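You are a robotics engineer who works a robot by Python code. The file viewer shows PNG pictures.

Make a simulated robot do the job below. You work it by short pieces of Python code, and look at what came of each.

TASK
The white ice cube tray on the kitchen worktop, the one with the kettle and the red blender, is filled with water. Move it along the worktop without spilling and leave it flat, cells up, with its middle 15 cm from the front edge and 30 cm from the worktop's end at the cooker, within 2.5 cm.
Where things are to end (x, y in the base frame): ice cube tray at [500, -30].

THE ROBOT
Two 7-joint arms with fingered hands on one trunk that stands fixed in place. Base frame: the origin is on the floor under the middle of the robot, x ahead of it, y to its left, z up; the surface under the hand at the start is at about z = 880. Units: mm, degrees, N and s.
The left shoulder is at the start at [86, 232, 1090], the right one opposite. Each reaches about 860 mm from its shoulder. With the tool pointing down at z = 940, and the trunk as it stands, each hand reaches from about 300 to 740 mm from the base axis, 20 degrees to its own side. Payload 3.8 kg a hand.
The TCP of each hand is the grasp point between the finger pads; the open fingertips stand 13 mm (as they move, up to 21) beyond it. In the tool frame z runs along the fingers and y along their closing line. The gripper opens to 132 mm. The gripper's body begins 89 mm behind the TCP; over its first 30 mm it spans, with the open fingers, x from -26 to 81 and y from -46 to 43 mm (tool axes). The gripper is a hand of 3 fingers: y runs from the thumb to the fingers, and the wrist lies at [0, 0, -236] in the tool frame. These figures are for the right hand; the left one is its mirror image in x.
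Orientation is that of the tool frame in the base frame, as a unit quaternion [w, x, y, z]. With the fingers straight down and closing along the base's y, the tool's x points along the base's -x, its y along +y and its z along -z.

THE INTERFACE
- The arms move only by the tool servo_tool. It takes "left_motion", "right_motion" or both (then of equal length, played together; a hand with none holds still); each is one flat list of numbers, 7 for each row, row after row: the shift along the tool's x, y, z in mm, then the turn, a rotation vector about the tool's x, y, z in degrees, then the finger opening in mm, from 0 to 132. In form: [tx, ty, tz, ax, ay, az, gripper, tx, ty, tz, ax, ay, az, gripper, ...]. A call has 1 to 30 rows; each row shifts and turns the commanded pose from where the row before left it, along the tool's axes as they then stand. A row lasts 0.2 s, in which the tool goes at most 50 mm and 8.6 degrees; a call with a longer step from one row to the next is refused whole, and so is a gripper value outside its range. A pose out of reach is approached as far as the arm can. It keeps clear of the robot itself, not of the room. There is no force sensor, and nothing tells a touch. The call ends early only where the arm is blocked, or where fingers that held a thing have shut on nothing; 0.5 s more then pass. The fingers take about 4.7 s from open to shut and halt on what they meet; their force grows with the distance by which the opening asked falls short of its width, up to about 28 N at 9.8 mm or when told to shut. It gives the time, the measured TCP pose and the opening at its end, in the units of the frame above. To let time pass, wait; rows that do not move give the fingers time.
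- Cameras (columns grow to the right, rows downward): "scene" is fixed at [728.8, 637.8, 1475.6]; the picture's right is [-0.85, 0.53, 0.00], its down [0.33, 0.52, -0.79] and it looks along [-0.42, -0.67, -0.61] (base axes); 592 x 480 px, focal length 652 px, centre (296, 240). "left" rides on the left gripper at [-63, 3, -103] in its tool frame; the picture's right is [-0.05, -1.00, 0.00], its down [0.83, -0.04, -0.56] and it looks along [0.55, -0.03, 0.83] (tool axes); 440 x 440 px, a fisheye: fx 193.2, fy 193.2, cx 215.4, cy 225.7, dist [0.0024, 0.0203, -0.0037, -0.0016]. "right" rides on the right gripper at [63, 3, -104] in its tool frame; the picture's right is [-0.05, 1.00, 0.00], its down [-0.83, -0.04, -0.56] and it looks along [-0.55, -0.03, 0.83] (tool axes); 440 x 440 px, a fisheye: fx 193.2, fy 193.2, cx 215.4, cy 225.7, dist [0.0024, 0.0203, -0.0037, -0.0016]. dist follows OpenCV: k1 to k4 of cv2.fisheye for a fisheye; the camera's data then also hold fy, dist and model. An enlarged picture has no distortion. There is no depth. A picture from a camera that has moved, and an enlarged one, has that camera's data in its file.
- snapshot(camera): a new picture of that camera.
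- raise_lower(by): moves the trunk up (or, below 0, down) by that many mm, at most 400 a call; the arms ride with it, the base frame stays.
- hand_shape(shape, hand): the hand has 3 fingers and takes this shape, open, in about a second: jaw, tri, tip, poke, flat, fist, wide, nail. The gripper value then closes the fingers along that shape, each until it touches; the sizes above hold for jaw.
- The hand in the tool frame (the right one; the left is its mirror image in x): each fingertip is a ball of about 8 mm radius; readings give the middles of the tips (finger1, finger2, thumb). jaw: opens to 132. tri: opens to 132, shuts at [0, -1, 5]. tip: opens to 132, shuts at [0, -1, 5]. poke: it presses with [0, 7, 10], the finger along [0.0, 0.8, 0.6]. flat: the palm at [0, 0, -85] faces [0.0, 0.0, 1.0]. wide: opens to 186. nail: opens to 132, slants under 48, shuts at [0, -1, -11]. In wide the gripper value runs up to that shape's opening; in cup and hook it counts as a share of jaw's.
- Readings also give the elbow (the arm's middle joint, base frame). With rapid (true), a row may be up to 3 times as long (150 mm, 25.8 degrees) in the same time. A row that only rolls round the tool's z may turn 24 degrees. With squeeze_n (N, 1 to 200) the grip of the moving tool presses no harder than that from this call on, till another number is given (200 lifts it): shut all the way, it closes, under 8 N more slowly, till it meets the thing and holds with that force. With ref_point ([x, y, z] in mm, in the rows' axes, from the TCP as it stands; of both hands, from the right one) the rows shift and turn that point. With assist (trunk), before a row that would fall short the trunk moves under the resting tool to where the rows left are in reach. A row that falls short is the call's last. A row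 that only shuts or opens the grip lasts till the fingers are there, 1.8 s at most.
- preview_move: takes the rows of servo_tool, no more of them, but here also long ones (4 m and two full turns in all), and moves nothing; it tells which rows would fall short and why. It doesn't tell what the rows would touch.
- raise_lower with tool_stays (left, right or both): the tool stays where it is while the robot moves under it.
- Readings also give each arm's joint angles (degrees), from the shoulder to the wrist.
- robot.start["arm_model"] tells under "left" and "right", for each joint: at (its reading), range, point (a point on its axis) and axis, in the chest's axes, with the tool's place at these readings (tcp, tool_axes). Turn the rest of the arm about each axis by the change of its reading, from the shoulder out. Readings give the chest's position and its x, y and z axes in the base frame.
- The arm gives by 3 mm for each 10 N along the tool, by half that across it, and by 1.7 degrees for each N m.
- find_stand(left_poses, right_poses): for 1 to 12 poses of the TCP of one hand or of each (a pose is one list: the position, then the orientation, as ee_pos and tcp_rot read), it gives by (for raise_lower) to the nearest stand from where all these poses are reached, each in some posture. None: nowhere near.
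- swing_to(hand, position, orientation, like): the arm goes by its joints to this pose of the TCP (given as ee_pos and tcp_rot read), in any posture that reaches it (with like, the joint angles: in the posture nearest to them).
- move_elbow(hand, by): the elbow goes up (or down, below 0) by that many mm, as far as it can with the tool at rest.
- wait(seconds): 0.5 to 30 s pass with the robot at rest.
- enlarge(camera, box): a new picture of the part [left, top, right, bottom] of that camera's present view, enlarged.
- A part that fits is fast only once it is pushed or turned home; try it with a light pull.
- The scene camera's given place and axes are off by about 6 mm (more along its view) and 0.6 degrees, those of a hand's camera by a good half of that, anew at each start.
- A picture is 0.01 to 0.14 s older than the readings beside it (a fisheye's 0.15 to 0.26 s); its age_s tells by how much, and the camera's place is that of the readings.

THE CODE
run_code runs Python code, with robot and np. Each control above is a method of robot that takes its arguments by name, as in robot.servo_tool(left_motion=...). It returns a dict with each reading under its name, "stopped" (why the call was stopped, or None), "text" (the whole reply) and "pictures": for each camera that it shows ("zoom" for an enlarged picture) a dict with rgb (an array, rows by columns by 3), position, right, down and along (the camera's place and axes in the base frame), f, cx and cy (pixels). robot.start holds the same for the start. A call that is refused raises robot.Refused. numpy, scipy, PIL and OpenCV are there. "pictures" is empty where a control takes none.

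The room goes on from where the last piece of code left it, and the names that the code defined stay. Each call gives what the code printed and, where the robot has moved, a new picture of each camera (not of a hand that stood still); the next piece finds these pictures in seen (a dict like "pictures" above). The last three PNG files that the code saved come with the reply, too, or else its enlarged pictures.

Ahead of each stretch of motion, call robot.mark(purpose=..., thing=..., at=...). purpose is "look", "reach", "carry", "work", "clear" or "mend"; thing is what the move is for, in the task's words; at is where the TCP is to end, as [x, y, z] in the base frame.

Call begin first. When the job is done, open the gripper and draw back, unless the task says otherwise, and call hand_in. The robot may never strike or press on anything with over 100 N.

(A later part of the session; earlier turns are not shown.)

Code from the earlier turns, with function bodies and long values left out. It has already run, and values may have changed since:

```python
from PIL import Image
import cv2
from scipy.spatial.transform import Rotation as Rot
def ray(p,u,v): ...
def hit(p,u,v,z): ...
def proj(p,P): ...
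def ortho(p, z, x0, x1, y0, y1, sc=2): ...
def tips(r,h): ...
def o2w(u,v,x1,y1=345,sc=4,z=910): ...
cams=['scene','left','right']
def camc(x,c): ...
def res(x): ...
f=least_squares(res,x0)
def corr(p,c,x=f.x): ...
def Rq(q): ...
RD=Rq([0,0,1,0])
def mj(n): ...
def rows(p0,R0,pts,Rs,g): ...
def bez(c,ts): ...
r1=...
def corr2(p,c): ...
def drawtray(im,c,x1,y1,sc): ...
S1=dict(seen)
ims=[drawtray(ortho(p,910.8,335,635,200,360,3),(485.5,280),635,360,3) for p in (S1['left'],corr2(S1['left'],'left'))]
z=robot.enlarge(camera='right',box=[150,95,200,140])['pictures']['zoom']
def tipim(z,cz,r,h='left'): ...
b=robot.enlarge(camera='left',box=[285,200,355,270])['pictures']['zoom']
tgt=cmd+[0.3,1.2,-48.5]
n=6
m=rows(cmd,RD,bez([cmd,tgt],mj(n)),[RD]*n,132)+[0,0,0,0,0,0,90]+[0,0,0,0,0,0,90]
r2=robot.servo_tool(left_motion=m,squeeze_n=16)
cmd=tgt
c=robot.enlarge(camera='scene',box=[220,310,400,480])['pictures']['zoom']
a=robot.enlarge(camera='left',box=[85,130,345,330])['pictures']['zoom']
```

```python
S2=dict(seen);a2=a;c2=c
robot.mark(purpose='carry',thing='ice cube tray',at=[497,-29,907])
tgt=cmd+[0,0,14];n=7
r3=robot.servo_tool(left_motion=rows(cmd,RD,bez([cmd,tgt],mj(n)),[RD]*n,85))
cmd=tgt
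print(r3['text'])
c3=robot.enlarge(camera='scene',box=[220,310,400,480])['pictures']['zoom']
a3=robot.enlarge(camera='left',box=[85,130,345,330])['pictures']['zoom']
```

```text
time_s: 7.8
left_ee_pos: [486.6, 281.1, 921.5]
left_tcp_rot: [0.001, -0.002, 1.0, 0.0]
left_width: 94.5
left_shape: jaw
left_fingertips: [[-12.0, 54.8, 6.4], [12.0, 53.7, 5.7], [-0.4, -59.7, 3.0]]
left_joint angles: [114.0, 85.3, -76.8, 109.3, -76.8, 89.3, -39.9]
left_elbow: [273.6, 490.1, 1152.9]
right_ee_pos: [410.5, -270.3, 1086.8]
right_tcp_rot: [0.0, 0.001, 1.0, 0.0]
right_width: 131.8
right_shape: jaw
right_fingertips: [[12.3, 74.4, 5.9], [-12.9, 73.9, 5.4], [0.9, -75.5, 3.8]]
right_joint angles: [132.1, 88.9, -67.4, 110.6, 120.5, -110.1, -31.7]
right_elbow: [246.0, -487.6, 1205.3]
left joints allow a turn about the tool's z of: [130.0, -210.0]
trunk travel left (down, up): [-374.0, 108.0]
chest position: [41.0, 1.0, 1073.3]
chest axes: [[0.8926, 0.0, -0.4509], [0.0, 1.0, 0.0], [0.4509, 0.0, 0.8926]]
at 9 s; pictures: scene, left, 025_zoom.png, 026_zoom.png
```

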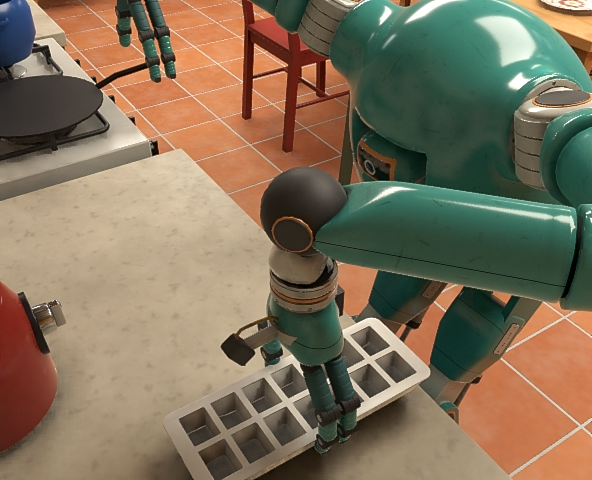

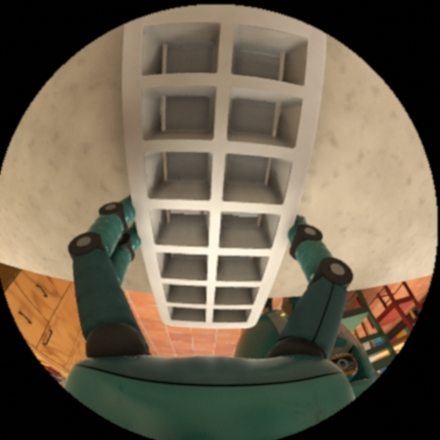

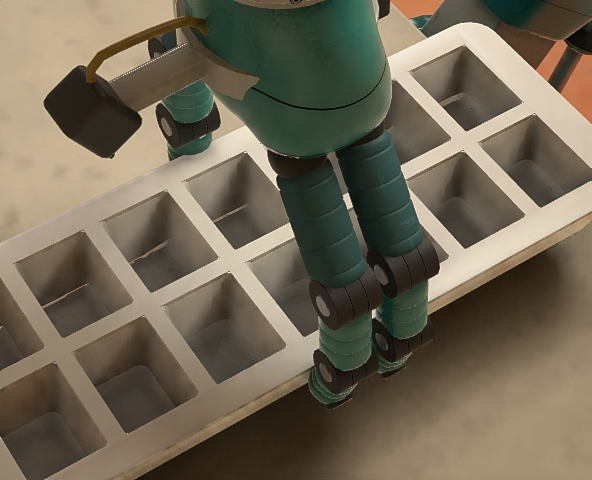

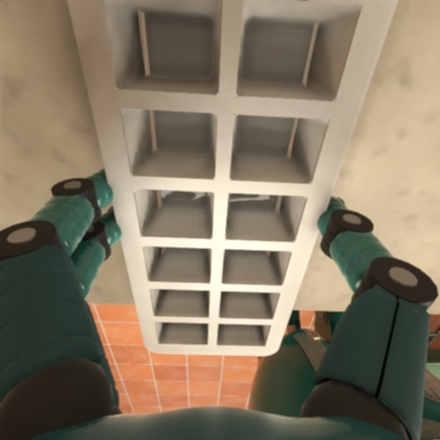

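```python
robot.mark(purpose='carry',thing='ice cube tray',at=[498,-28,907])
tgt=cmd+(np.array([498.4,-28,921.5])-r3['left_ee_pos']);n=28
r4=robot.servo_tool(left_motion=rows(cmd,RD,bez([cmd,tgt],mj(n)),[RD]*n,85))
cmd=tgt
print(r4['text'])
a4=robot.enlarge(camera='left',box=[85,130,345,330])['pictures']['zoom']
if r4['stopped'] is None and abs(r4['left_width']-94.5)<2 and np.linalg.norm(np.array(r4['left_ee_pos'])-[498.4,-28,921.5])<6:
    tgt=cmd+[0,0,906.6-r4['left_ee_pos'][2]];n=8
    r5=robot.servo_tool(left_motion=rows(cmd,RD,bez([cmd,tgt],mj(n)),[RD]*n,85))
    cmd=tgt
    print(r5['text'])
    a5=robot.enlarge(camera='left',box=[85,130,345,330])['pictures']['zoom']
    c5=robot.enlarge(camera='scene',box=[30,190,270,380])['pictures']['zoom']
```

```text
time_s: 14.8
left_ee_pos: [497.0, -28.8, 921.7]
left_tcp_rot: [0.001, -0.002, 1.0, 0.0]
left_width: 94.4
left_shape: jaw
left_fingertips: [[-12.0, 54.8, 6.4], [12.0, 53.7, 5.7], [-0.4, -59.7, 3.0]]
left_joint angles: [125.2, 36.8, -78.1, 86.9, -78.3, 90.2, -12.4]
left_elbow: [406.1, 258.3, 1151.8]
right_ee_pos: [410.7, -270.2, 1086.8]
right_tcp_rot: [0.0, 0.001, 1.0, 0.0]
right_width: 131.8
right_shape: jaw
right_fingertips: [[12.3, 74.4, 5.9], [-12.9, 73.9, 5.4], [0.9, -75.5, 3.8]]
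right_joint angles: [132.1, 88.9, -67.4, 110.6, 120.5, -110.1, -31.7]
right_elbow: [245.7, -489.9, 1210.3]
left joints allow a turn about the tool's z of: [160.0, -190.0]
trunk travel left (down, up): [-374.0, 108.0]
chest position: [41.0, 1.0, 1073.4]
chest axes: [[0.8926, 0.0, -0.4508], [0.0, 1.0, 0.0], [0.4508, 0.0, 0.8926]]
time_s: 17.1
left_ee_pos: [497.2, -28.7, 906.5]
left_tcp_rot: [0.001, -0.002, 1.0, 0.0]
left_width: 94.4
left_shape: jaw
left_fingertips: [[-12.0, 54.8, 6.4], [12.0, 53.7, 5.7], [-0.4, -59.7, 3.0]]
left_joint angles: [123.9, 36.5, -78.8, 87.3, -79.5, 89.0, -12.1]
left_elbow: [404.5, 258.1, 1140.9]
right_ee_pos: [410.7, -270.2, 1086.9]
right_tcp_rot: [0.0, 0.001, 1.0, 0.0]
right_width: 131.8
right_shape: jaw
right_fingertips: [[12.3, 74.4, 5.9], [-12.9, 73.9, 5.4], [0.9, -75.5, 3.8]]
right_joint angles: [132.1, 88.9, -67.4, 110.6, 120.5, -110.1, -31.7]
right_elbow: [245.7, -489.9, 1210.3]
left joints allow a turn about the tool's z of: [160.0, -190.0]
trunk travel left (down, up): [-374.0, 108.0]
chest position: [41.0, 1.0, 1073.4]
chest axes: [[0.8927, 0.0, -0.4507], [0.0, 1.0, 0.0], [0.4507, 0.0, 0.8927]]
at 17 s; pictures: scene, left, 029_zoom.png, 031_zoom.png, 032_zoom.png
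```

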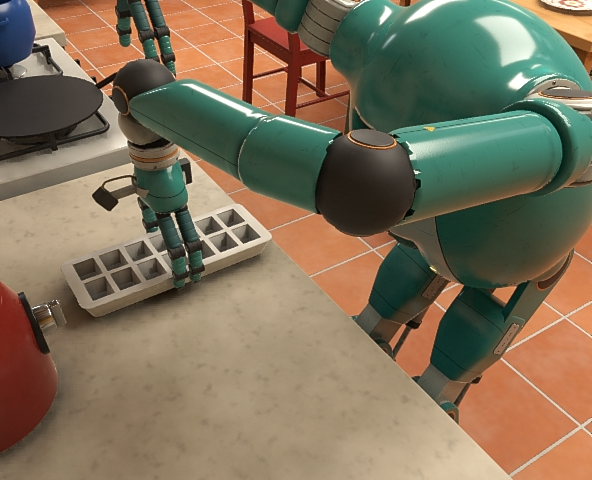

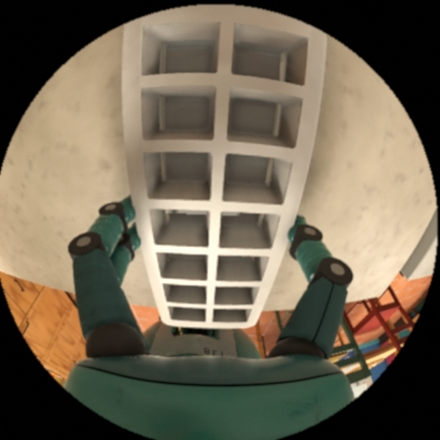

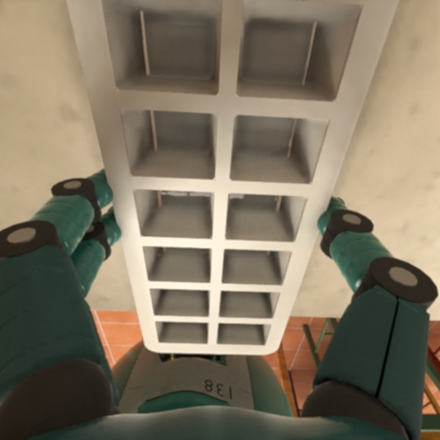

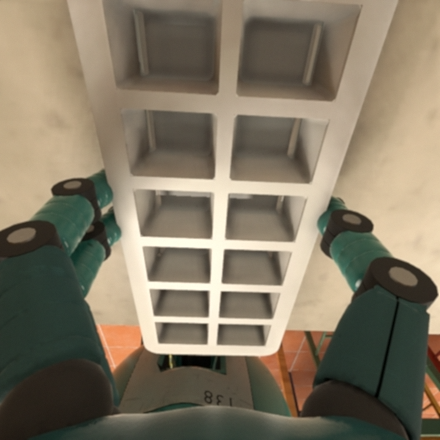

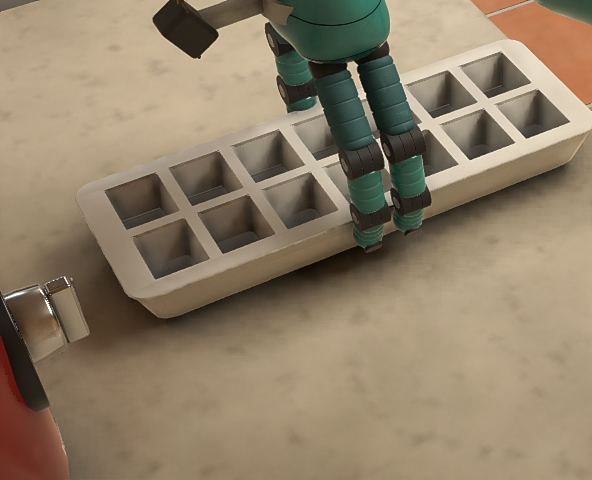

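```python
robot.mark(purpose='clear',thing='ice cube tray',at=[497,-29,1025])
tgt=cmd+[0,0,118];n=8
r6=robot.servo_tool(left_motion=[0,0,0,0,0,0,132]+rows(cmd,RD,bez([cmd,tgt],mj(n)),[RD]*n,132))
cmd=tgt
print(r6['text'])
c6=robot.enlarge(camera='scene',box=[45,180,285,350])['pictures']['zoom']
l6=robot.snapshot(camera='left')['pictures']['left']
ims=[drawtray(ortho(p,910.8,325,650,-110,50,2.5),(496,-31),650,50,2.5) for p in (corr2(c6,'scene'),corr2(l6,'left'))]
Image.fromarray(np.hstack(ims)).save('a.png')
Image.fromarray(c6['rgb']).save('b.png')
```

```text
time_s: 20.4
left_ee_pos: [499.0, -27.7, 1024.6]
left_tcp_rot: [0.001, -0.002, 1.0, 0.0]
left_width: 130.8
left_shape: jaw
left_fingertips: [[-11.8, 74.6, 4.9], [11.9, 73.8, 4.3], [0.4, -74.8, 4.2]]
left_joint angles: [133.6, 36.7, -73.0, 78.9, -72.0, 100.2, -15.8]
left_elbow: [393.9, 243.1, 1199.9]
right_ee_pos: [410.6, -270.2, 1086.9]
right_tcp_rot: [0.0, 0.001, 1.0, 0.0]
right_width: 131.8
right_shape: jaw
right_fingertips: [[12.3, 74.4, 5.9], [-12.9, 73.9, 5.4], [0.9, -75.5, 3.8]]
right_joint angles: [132.1, 88.9, -67.4, 110.6, 120.5, -110.1, -31.7]
right_elbow: [245.7, -489.9, 1210.3]
left joints allow a turn about the tool's z of: [150.0, -210.0]
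trunk travel left (down, up): [-374.0, 108.0]
chest position: [41.0, 1.0, 1073.4]
chest axes: [[0.8927, 0.0, -0.4507], [0.0, 1.0, 0.0], [0.4507, 0.0, 0.8927]]
at 20 s; pictures: scene, left, a.png, b.png
```

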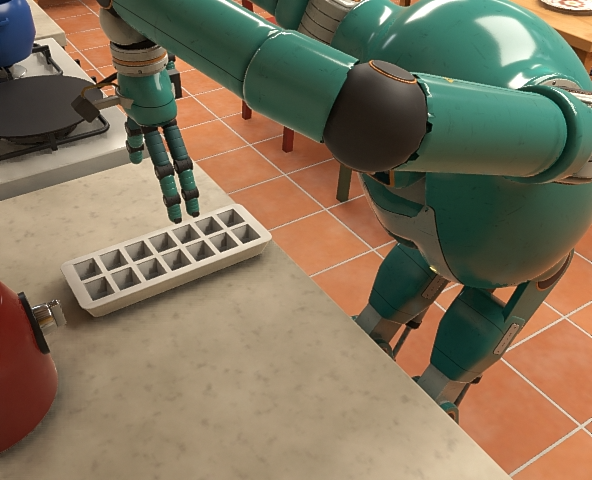

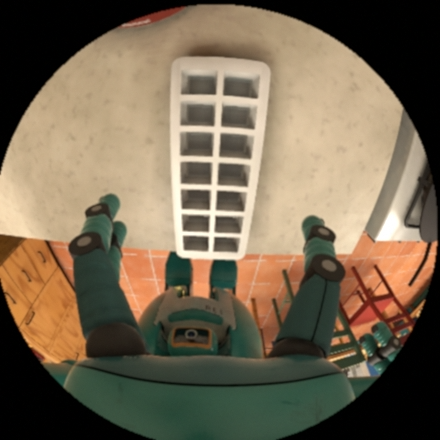

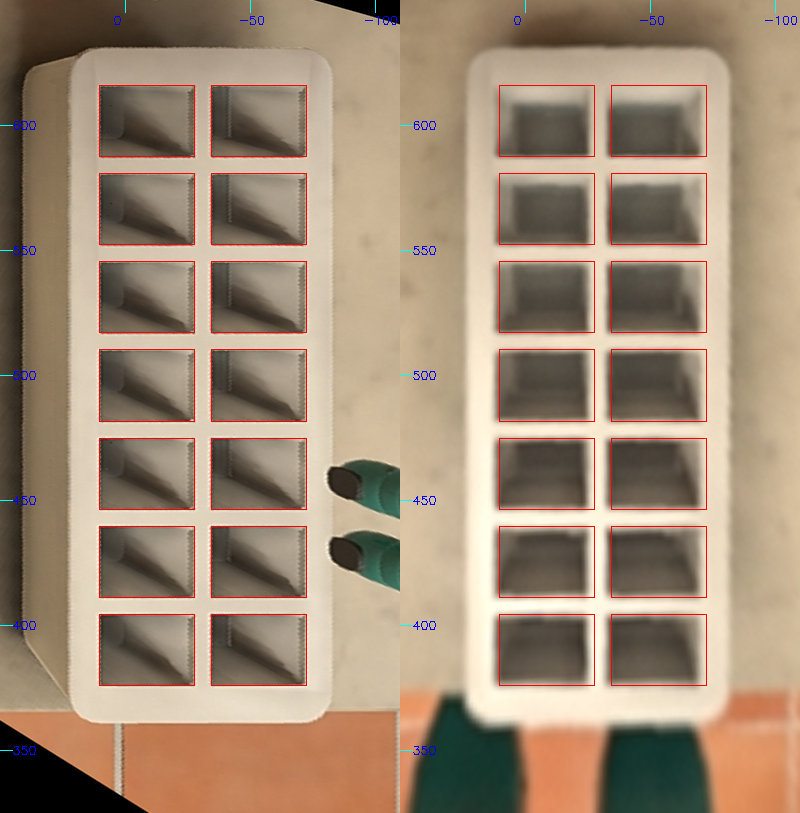

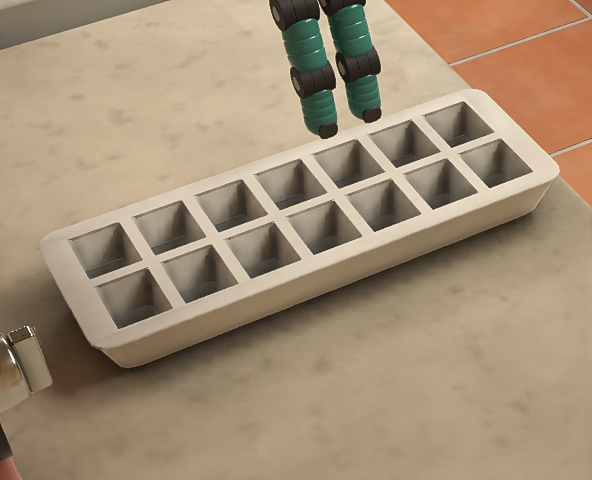

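Request:
hand_in()

```text
Handed in.
```

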